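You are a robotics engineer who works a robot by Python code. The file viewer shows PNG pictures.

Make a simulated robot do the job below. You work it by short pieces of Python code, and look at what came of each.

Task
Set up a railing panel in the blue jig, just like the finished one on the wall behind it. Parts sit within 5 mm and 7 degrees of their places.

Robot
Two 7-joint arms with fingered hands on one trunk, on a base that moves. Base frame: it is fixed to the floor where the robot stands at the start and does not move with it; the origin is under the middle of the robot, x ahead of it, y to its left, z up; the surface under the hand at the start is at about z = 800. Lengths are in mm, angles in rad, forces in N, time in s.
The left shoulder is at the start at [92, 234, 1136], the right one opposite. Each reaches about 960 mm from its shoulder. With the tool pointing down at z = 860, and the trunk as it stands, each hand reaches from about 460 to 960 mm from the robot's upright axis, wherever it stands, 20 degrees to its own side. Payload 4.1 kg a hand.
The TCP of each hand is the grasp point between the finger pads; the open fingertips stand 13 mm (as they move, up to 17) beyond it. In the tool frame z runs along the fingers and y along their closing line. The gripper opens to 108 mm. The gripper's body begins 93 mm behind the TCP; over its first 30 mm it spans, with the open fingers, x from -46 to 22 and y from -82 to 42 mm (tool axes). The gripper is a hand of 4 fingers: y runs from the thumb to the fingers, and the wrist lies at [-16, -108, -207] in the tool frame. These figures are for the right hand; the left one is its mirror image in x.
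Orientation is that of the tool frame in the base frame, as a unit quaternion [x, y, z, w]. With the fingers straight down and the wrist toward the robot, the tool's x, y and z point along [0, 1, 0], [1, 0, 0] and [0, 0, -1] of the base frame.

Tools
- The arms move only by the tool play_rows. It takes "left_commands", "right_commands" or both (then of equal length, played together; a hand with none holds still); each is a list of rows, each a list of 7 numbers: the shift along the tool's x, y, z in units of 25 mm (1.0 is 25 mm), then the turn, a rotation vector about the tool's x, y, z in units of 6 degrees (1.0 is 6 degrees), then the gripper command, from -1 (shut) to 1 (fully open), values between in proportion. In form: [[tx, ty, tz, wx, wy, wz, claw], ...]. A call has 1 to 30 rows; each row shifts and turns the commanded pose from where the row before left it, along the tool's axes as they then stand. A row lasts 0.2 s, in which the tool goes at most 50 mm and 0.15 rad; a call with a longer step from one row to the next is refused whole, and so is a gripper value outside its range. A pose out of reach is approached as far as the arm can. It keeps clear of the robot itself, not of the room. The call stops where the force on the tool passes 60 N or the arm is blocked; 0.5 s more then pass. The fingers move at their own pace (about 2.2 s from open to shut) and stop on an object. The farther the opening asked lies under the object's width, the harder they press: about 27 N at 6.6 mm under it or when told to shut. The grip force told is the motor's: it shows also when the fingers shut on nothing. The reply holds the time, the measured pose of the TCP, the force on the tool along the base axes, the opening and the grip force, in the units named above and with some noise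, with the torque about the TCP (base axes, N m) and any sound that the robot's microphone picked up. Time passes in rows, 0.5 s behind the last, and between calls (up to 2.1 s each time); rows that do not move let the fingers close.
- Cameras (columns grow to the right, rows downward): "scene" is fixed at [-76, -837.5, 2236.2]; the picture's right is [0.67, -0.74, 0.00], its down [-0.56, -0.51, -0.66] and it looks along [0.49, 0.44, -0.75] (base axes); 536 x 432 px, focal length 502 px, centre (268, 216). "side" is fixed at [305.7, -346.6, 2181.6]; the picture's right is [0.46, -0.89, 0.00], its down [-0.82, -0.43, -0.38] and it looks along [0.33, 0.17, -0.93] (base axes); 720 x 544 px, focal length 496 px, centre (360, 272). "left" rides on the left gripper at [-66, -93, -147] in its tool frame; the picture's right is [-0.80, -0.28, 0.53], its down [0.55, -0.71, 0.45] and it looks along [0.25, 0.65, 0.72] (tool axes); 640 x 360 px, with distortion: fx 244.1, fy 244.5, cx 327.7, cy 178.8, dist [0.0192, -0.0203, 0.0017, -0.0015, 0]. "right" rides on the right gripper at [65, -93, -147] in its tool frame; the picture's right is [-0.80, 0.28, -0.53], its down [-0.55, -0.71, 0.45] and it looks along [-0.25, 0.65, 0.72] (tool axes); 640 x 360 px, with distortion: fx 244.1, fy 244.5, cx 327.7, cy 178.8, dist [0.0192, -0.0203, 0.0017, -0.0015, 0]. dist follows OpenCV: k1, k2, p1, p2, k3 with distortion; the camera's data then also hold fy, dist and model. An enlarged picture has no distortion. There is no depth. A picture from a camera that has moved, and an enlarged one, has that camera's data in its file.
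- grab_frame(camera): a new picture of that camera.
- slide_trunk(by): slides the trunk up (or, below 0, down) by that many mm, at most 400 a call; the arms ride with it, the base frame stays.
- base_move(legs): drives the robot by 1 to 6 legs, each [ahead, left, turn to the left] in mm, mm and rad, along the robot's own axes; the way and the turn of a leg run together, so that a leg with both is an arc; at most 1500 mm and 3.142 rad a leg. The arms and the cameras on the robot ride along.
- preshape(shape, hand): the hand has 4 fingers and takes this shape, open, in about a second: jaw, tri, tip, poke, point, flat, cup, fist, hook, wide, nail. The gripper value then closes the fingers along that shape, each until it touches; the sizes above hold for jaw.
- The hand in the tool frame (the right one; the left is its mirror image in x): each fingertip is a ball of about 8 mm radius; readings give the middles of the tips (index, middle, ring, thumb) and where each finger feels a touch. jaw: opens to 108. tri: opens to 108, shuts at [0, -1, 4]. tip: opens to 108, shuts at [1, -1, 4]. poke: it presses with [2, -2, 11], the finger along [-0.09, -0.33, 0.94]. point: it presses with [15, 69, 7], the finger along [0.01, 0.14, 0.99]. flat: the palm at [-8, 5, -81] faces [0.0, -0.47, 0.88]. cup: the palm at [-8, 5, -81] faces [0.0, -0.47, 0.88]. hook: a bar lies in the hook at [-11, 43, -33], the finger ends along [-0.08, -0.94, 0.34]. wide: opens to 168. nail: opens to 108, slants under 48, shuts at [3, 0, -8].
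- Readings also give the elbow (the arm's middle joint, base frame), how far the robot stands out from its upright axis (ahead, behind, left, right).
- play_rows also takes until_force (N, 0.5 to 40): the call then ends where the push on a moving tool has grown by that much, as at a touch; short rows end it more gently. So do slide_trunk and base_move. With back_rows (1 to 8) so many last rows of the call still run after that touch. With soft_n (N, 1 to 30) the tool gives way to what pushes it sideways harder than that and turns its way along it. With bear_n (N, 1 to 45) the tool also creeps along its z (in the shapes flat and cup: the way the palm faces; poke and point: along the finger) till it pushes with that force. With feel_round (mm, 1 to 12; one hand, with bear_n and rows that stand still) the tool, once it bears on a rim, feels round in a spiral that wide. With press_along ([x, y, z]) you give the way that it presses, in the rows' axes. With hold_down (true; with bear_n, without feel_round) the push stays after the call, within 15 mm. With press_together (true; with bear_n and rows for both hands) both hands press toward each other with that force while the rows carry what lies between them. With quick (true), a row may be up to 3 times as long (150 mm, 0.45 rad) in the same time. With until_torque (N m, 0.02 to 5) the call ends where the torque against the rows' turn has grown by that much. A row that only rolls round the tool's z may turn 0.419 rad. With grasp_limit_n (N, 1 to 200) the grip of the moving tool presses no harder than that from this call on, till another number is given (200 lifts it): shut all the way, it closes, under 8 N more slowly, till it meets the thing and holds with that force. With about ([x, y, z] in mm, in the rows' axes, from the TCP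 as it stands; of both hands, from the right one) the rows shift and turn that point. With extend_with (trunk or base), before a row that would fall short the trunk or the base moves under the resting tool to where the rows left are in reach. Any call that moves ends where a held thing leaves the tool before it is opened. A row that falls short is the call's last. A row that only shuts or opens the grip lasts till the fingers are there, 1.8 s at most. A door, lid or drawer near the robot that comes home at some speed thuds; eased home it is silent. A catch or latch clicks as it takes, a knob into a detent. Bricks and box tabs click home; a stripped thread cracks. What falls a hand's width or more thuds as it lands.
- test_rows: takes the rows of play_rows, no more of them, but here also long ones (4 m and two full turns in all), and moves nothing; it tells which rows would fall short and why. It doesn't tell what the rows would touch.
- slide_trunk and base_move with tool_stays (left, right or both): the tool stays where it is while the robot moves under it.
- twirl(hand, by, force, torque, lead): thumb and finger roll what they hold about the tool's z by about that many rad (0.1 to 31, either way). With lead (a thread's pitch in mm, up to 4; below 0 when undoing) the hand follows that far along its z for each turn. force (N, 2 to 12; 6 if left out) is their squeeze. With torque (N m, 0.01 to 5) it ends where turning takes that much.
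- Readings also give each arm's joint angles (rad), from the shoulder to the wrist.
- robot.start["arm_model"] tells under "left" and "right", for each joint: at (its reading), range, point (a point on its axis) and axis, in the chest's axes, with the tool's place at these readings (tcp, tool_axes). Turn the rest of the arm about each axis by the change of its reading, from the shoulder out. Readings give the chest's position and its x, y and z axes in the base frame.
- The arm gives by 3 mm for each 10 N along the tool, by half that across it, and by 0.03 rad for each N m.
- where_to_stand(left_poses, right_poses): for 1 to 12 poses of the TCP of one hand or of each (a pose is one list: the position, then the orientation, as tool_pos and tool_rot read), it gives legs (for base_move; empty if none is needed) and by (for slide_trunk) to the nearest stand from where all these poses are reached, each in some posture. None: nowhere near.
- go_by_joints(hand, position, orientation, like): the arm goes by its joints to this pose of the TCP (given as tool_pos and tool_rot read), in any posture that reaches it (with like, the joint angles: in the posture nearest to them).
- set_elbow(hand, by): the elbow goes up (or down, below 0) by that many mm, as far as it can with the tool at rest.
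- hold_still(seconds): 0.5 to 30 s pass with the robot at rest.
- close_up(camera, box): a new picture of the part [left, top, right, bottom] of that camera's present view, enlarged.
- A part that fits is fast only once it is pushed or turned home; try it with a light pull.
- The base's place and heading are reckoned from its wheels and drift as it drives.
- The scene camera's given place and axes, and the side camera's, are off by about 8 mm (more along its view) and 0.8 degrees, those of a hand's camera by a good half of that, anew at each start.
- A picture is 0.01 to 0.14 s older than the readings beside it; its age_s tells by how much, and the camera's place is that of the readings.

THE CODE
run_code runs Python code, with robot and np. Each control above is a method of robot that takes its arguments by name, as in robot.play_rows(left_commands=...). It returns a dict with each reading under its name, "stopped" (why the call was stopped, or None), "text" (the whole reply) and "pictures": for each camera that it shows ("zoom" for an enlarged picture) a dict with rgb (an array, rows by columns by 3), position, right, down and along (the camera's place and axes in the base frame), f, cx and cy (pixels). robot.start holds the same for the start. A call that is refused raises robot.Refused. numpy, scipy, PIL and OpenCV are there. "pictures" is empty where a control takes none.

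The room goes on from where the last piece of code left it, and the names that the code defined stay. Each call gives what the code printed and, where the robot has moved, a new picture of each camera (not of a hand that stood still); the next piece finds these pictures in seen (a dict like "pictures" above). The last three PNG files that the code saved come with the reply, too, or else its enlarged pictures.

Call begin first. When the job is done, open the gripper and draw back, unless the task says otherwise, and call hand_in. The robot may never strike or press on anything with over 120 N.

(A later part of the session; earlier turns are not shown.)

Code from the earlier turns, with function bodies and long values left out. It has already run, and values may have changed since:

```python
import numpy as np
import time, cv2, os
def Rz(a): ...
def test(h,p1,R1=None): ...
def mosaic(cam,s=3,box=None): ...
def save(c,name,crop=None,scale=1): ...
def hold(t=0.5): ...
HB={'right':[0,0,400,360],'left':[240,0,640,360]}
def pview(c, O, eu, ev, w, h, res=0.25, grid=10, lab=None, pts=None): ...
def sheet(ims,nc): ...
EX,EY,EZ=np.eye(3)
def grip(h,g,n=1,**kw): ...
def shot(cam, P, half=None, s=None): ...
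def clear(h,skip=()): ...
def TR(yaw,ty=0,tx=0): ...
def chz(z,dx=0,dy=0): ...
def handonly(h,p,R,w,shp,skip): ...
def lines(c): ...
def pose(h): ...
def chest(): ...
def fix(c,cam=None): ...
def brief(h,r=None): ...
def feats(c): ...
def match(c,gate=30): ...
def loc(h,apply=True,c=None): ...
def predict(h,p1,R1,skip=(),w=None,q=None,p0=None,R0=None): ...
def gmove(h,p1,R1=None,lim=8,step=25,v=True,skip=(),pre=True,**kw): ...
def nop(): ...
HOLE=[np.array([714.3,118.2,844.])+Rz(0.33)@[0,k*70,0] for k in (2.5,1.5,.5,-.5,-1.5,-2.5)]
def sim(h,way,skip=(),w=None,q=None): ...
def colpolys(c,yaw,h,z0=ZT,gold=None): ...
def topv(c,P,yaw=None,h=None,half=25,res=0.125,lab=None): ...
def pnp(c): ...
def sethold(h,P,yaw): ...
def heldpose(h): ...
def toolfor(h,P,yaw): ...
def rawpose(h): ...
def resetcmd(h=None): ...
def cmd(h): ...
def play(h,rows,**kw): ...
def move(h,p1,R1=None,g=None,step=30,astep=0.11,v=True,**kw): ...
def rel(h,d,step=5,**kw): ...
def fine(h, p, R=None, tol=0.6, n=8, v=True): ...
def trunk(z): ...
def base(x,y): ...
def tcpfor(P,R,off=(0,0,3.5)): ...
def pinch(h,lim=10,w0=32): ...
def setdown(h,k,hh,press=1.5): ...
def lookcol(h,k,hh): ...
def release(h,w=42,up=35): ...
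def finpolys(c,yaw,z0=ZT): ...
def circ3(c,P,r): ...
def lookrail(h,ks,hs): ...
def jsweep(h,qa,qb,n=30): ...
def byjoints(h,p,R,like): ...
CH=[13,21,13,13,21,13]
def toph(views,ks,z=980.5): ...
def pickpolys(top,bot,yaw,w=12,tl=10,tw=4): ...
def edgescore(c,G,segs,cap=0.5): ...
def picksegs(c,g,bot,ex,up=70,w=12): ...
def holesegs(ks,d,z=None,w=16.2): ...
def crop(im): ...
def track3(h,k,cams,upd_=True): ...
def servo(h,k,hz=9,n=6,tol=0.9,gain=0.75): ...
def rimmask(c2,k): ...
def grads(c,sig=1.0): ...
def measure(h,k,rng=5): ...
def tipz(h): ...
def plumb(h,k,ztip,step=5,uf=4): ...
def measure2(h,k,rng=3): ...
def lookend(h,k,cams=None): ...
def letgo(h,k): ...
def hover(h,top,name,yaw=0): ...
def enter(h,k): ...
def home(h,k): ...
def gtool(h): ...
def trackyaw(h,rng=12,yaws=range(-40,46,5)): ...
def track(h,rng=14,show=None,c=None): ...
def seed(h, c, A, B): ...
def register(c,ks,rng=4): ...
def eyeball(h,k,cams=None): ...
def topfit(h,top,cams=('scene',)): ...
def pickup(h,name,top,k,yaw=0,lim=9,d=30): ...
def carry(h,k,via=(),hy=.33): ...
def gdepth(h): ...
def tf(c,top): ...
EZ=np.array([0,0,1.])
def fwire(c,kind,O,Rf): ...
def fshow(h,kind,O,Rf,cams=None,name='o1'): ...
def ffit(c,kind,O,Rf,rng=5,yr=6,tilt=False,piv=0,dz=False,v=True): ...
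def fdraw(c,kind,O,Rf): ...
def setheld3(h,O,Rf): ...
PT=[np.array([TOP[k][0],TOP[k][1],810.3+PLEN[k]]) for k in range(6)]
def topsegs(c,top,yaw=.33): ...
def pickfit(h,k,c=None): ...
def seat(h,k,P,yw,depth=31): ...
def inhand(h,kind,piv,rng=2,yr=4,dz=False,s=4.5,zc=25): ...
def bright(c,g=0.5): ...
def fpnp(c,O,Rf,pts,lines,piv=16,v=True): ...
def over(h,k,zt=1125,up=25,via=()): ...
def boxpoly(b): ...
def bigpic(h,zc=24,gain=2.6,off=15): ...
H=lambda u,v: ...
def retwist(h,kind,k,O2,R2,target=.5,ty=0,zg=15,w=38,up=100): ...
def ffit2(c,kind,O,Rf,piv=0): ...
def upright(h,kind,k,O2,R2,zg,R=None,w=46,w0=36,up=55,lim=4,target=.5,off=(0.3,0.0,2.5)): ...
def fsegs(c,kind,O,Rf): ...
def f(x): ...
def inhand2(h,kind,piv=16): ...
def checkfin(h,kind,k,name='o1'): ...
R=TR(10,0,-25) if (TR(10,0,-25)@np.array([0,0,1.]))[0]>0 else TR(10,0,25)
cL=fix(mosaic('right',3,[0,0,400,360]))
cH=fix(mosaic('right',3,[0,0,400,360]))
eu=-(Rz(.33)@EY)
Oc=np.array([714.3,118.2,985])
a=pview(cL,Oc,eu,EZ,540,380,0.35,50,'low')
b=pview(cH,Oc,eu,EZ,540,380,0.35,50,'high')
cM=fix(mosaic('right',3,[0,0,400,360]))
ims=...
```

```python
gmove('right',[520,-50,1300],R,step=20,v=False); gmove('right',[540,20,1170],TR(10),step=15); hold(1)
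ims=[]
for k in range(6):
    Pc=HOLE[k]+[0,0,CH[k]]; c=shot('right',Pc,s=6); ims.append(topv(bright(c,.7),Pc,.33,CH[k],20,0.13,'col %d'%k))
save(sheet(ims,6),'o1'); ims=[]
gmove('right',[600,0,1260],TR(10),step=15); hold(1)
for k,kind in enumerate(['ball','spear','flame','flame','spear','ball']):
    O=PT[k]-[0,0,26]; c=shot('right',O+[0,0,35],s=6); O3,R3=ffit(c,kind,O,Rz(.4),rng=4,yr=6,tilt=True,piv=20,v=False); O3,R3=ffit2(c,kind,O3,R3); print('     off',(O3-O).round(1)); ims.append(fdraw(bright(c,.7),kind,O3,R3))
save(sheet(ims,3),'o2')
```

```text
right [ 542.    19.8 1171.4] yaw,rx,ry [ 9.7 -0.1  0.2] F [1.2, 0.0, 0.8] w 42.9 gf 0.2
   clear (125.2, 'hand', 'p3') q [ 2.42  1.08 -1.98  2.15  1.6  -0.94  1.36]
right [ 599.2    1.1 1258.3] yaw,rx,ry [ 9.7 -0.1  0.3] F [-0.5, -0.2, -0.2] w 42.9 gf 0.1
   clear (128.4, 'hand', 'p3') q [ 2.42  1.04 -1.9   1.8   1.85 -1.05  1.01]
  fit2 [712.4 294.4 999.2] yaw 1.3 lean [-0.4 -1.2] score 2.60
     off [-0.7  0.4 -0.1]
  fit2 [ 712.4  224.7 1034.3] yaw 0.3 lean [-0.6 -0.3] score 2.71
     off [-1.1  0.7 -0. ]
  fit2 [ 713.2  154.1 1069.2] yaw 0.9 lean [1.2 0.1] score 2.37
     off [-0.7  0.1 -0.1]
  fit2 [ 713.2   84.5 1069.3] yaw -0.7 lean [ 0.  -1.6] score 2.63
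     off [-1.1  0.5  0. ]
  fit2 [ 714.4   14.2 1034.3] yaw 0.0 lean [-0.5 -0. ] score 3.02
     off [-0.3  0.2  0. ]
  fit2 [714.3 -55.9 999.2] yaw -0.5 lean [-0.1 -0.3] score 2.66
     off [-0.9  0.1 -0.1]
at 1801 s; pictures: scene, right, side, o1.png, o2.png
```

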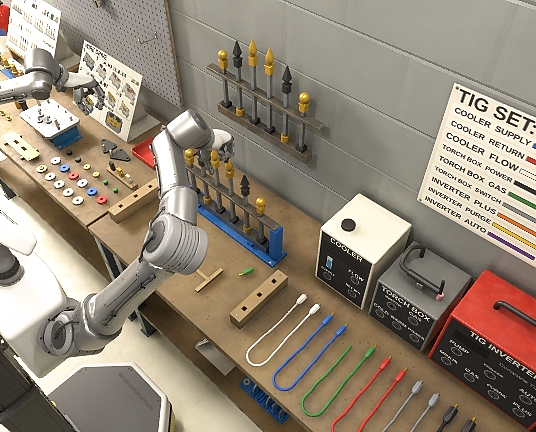

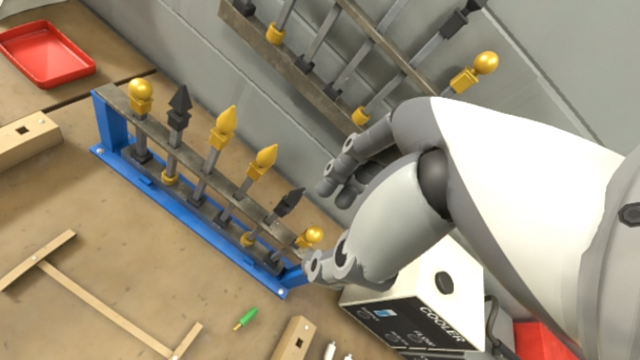

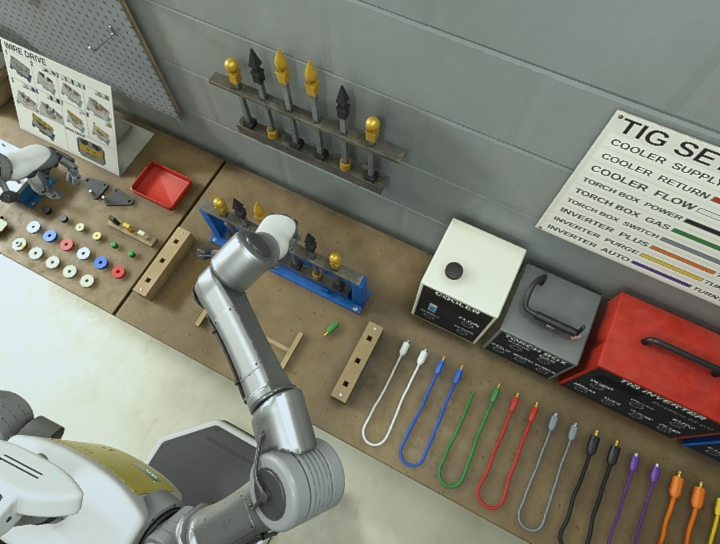

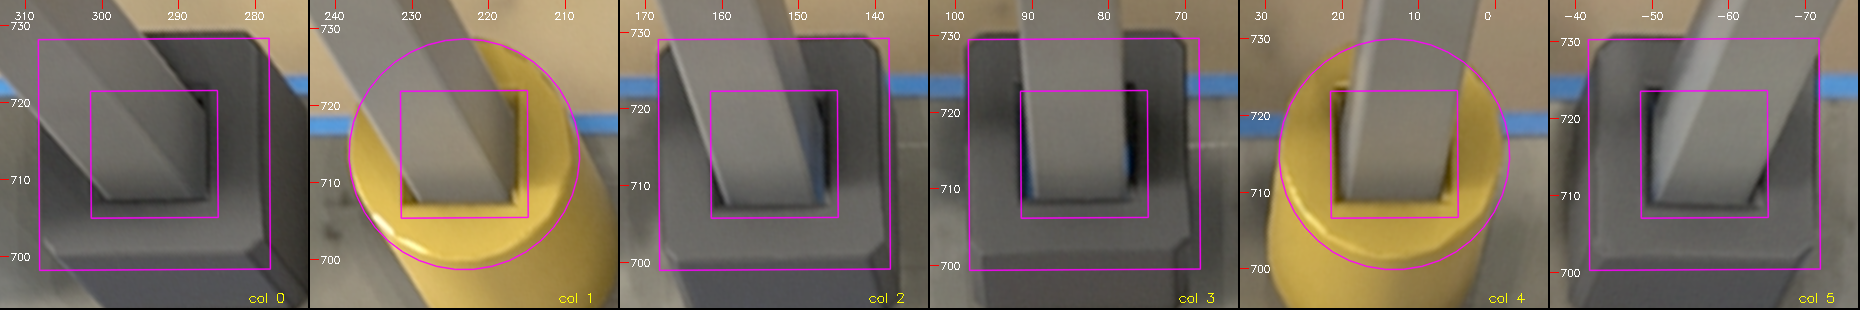

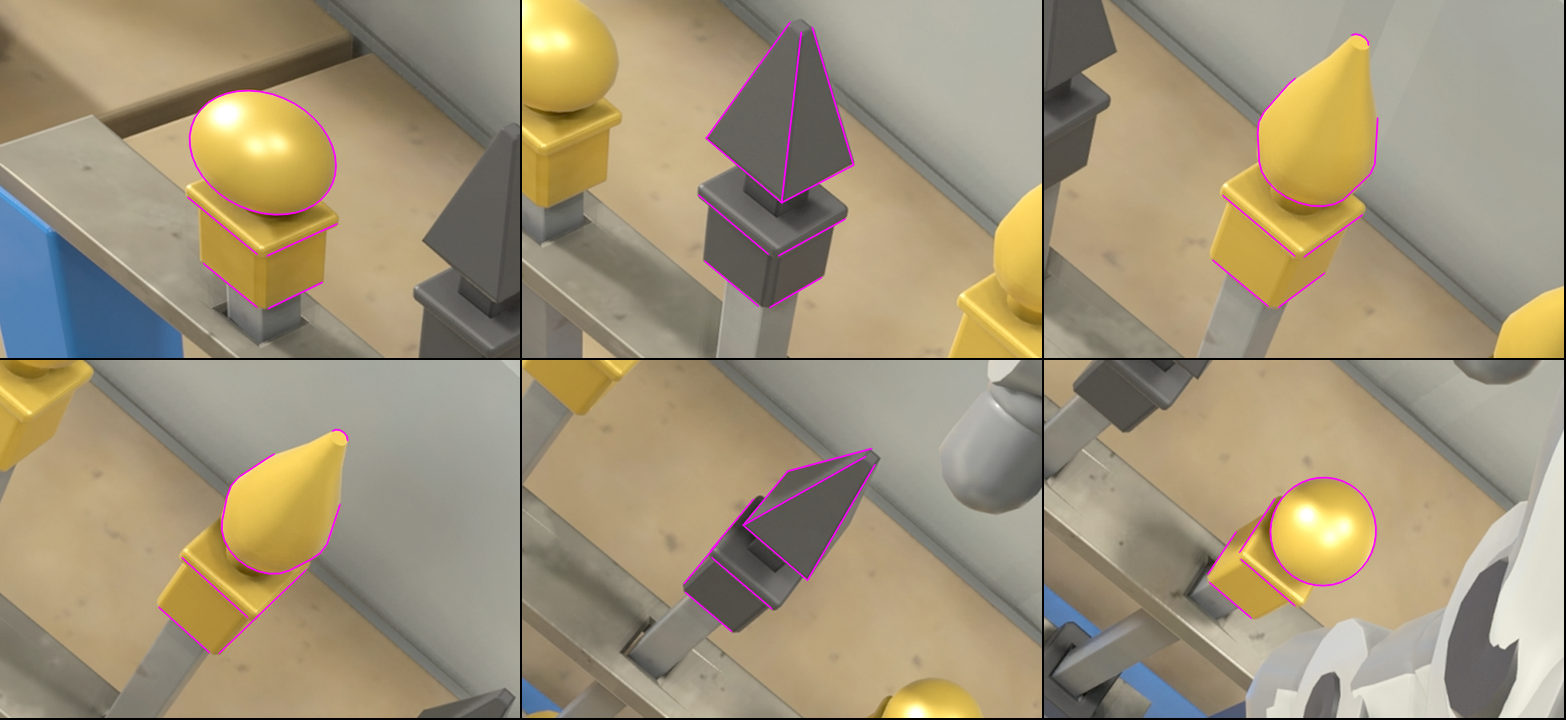

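```python
gmove('right',[500,-230,1250],TR(0),step=20); grip('right',1.0); print(clear('left')); grip('left',1.0); r=hold(3)
print(r['left_width'],r['right_width'],clear('left'),clear('right'))
rows=[]
for cam in ('side','scene'):
    a=robot.start['pictures'][cam]['rgb']; b=robot.grab_frame(camera=cam)['pictures'][cam]['rgb']
    dd=np.abs(cv2.GaussianBlur(a.astype(np.float32),(0,0),1)-cv2.GaussianBlur(b.astype(np.float32),(0,0),1)).max(2)
    im=np.hstack([a,b,np.dstack([np.clip(dd*4,0,255).astype(np.uint8)]*3)])
    if im.shape[1]>1950: im=cv2.resize(im,None,fx=.9,fy=.9,interpolation=cv2.INTER_AREA)
    save(im,'o1' if cam=='side' else 'o2')
```

```text
right [ 500.  -228.6 1250.4] yaw,rx,ry [-0.1  0.1 -0.2] F [0.0, 0.3, 0.1] w 42.9 gf 0.0
   clear (184.0, 'hand', 'p4') q [ 2.56  1.62 -2.02  2.1   1.75 -1.25  0.91]
(203.0, 'hand', 'sign')
105.8 103.9 (195.8, 'hand', 'sign') (261.1, 'hand', 'cooler')
at 1811 s; pictures: scene, right, left, side, o1.png, o2.png
```

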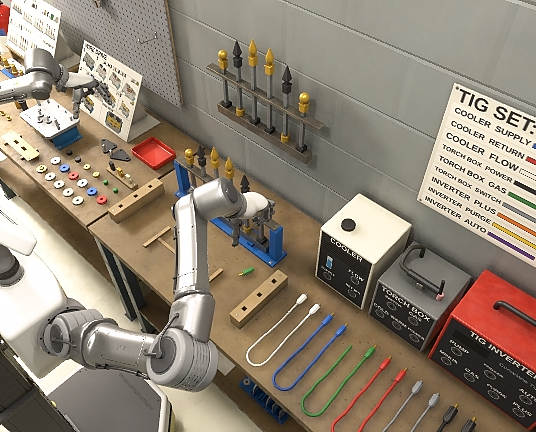

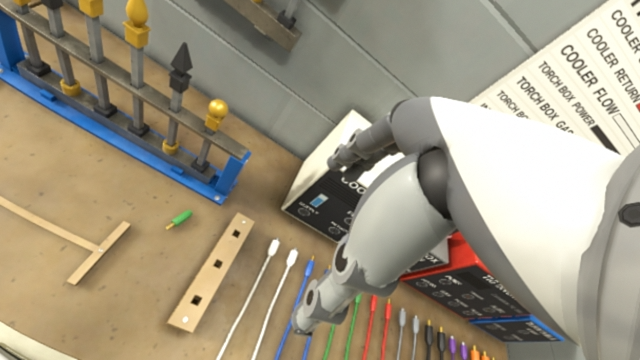

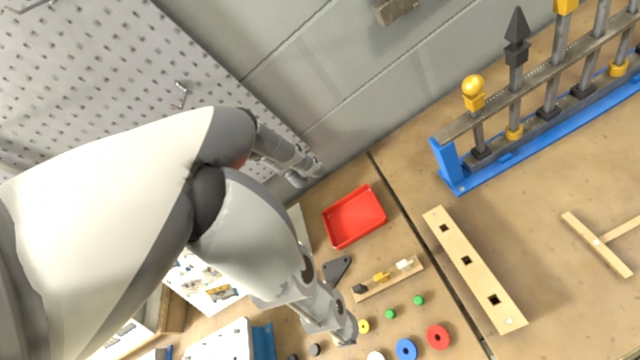

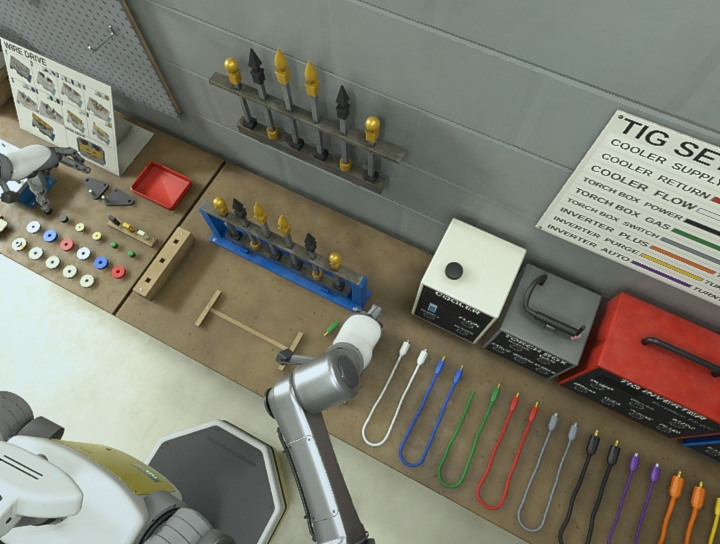

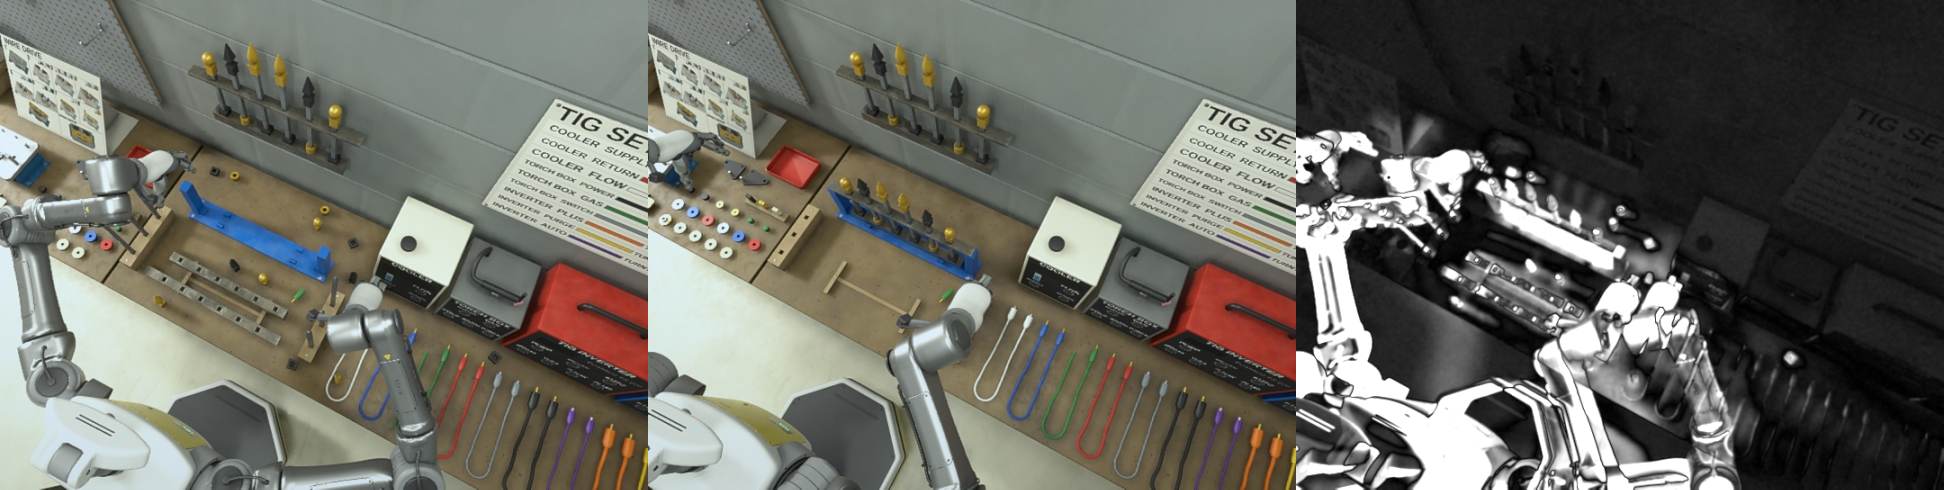

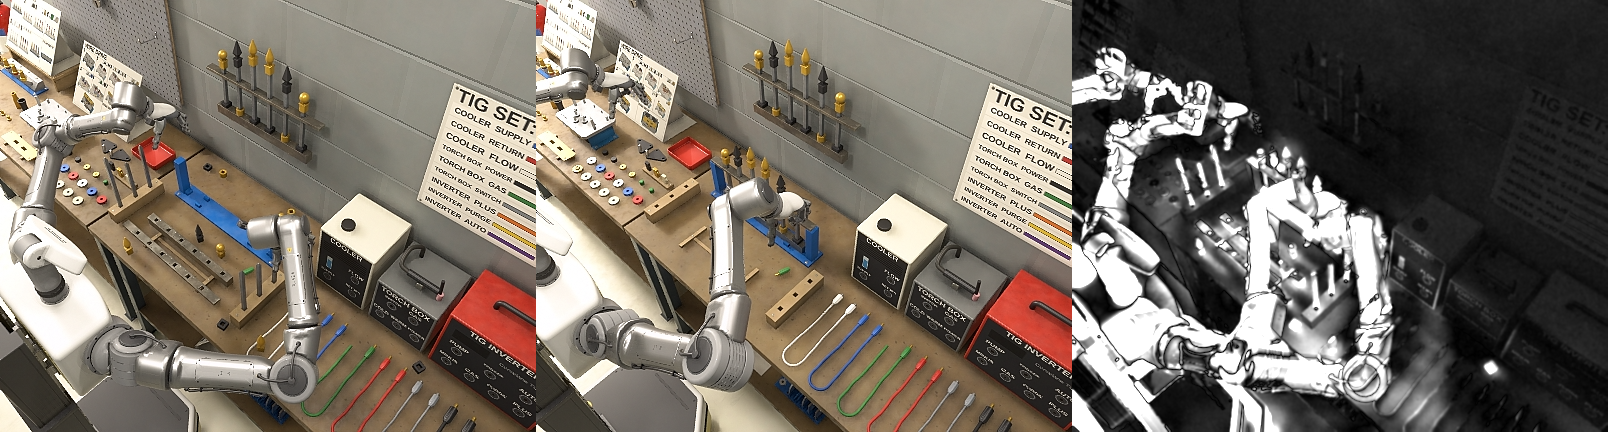

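Request:
hand_in()

```text
Handed in.
```

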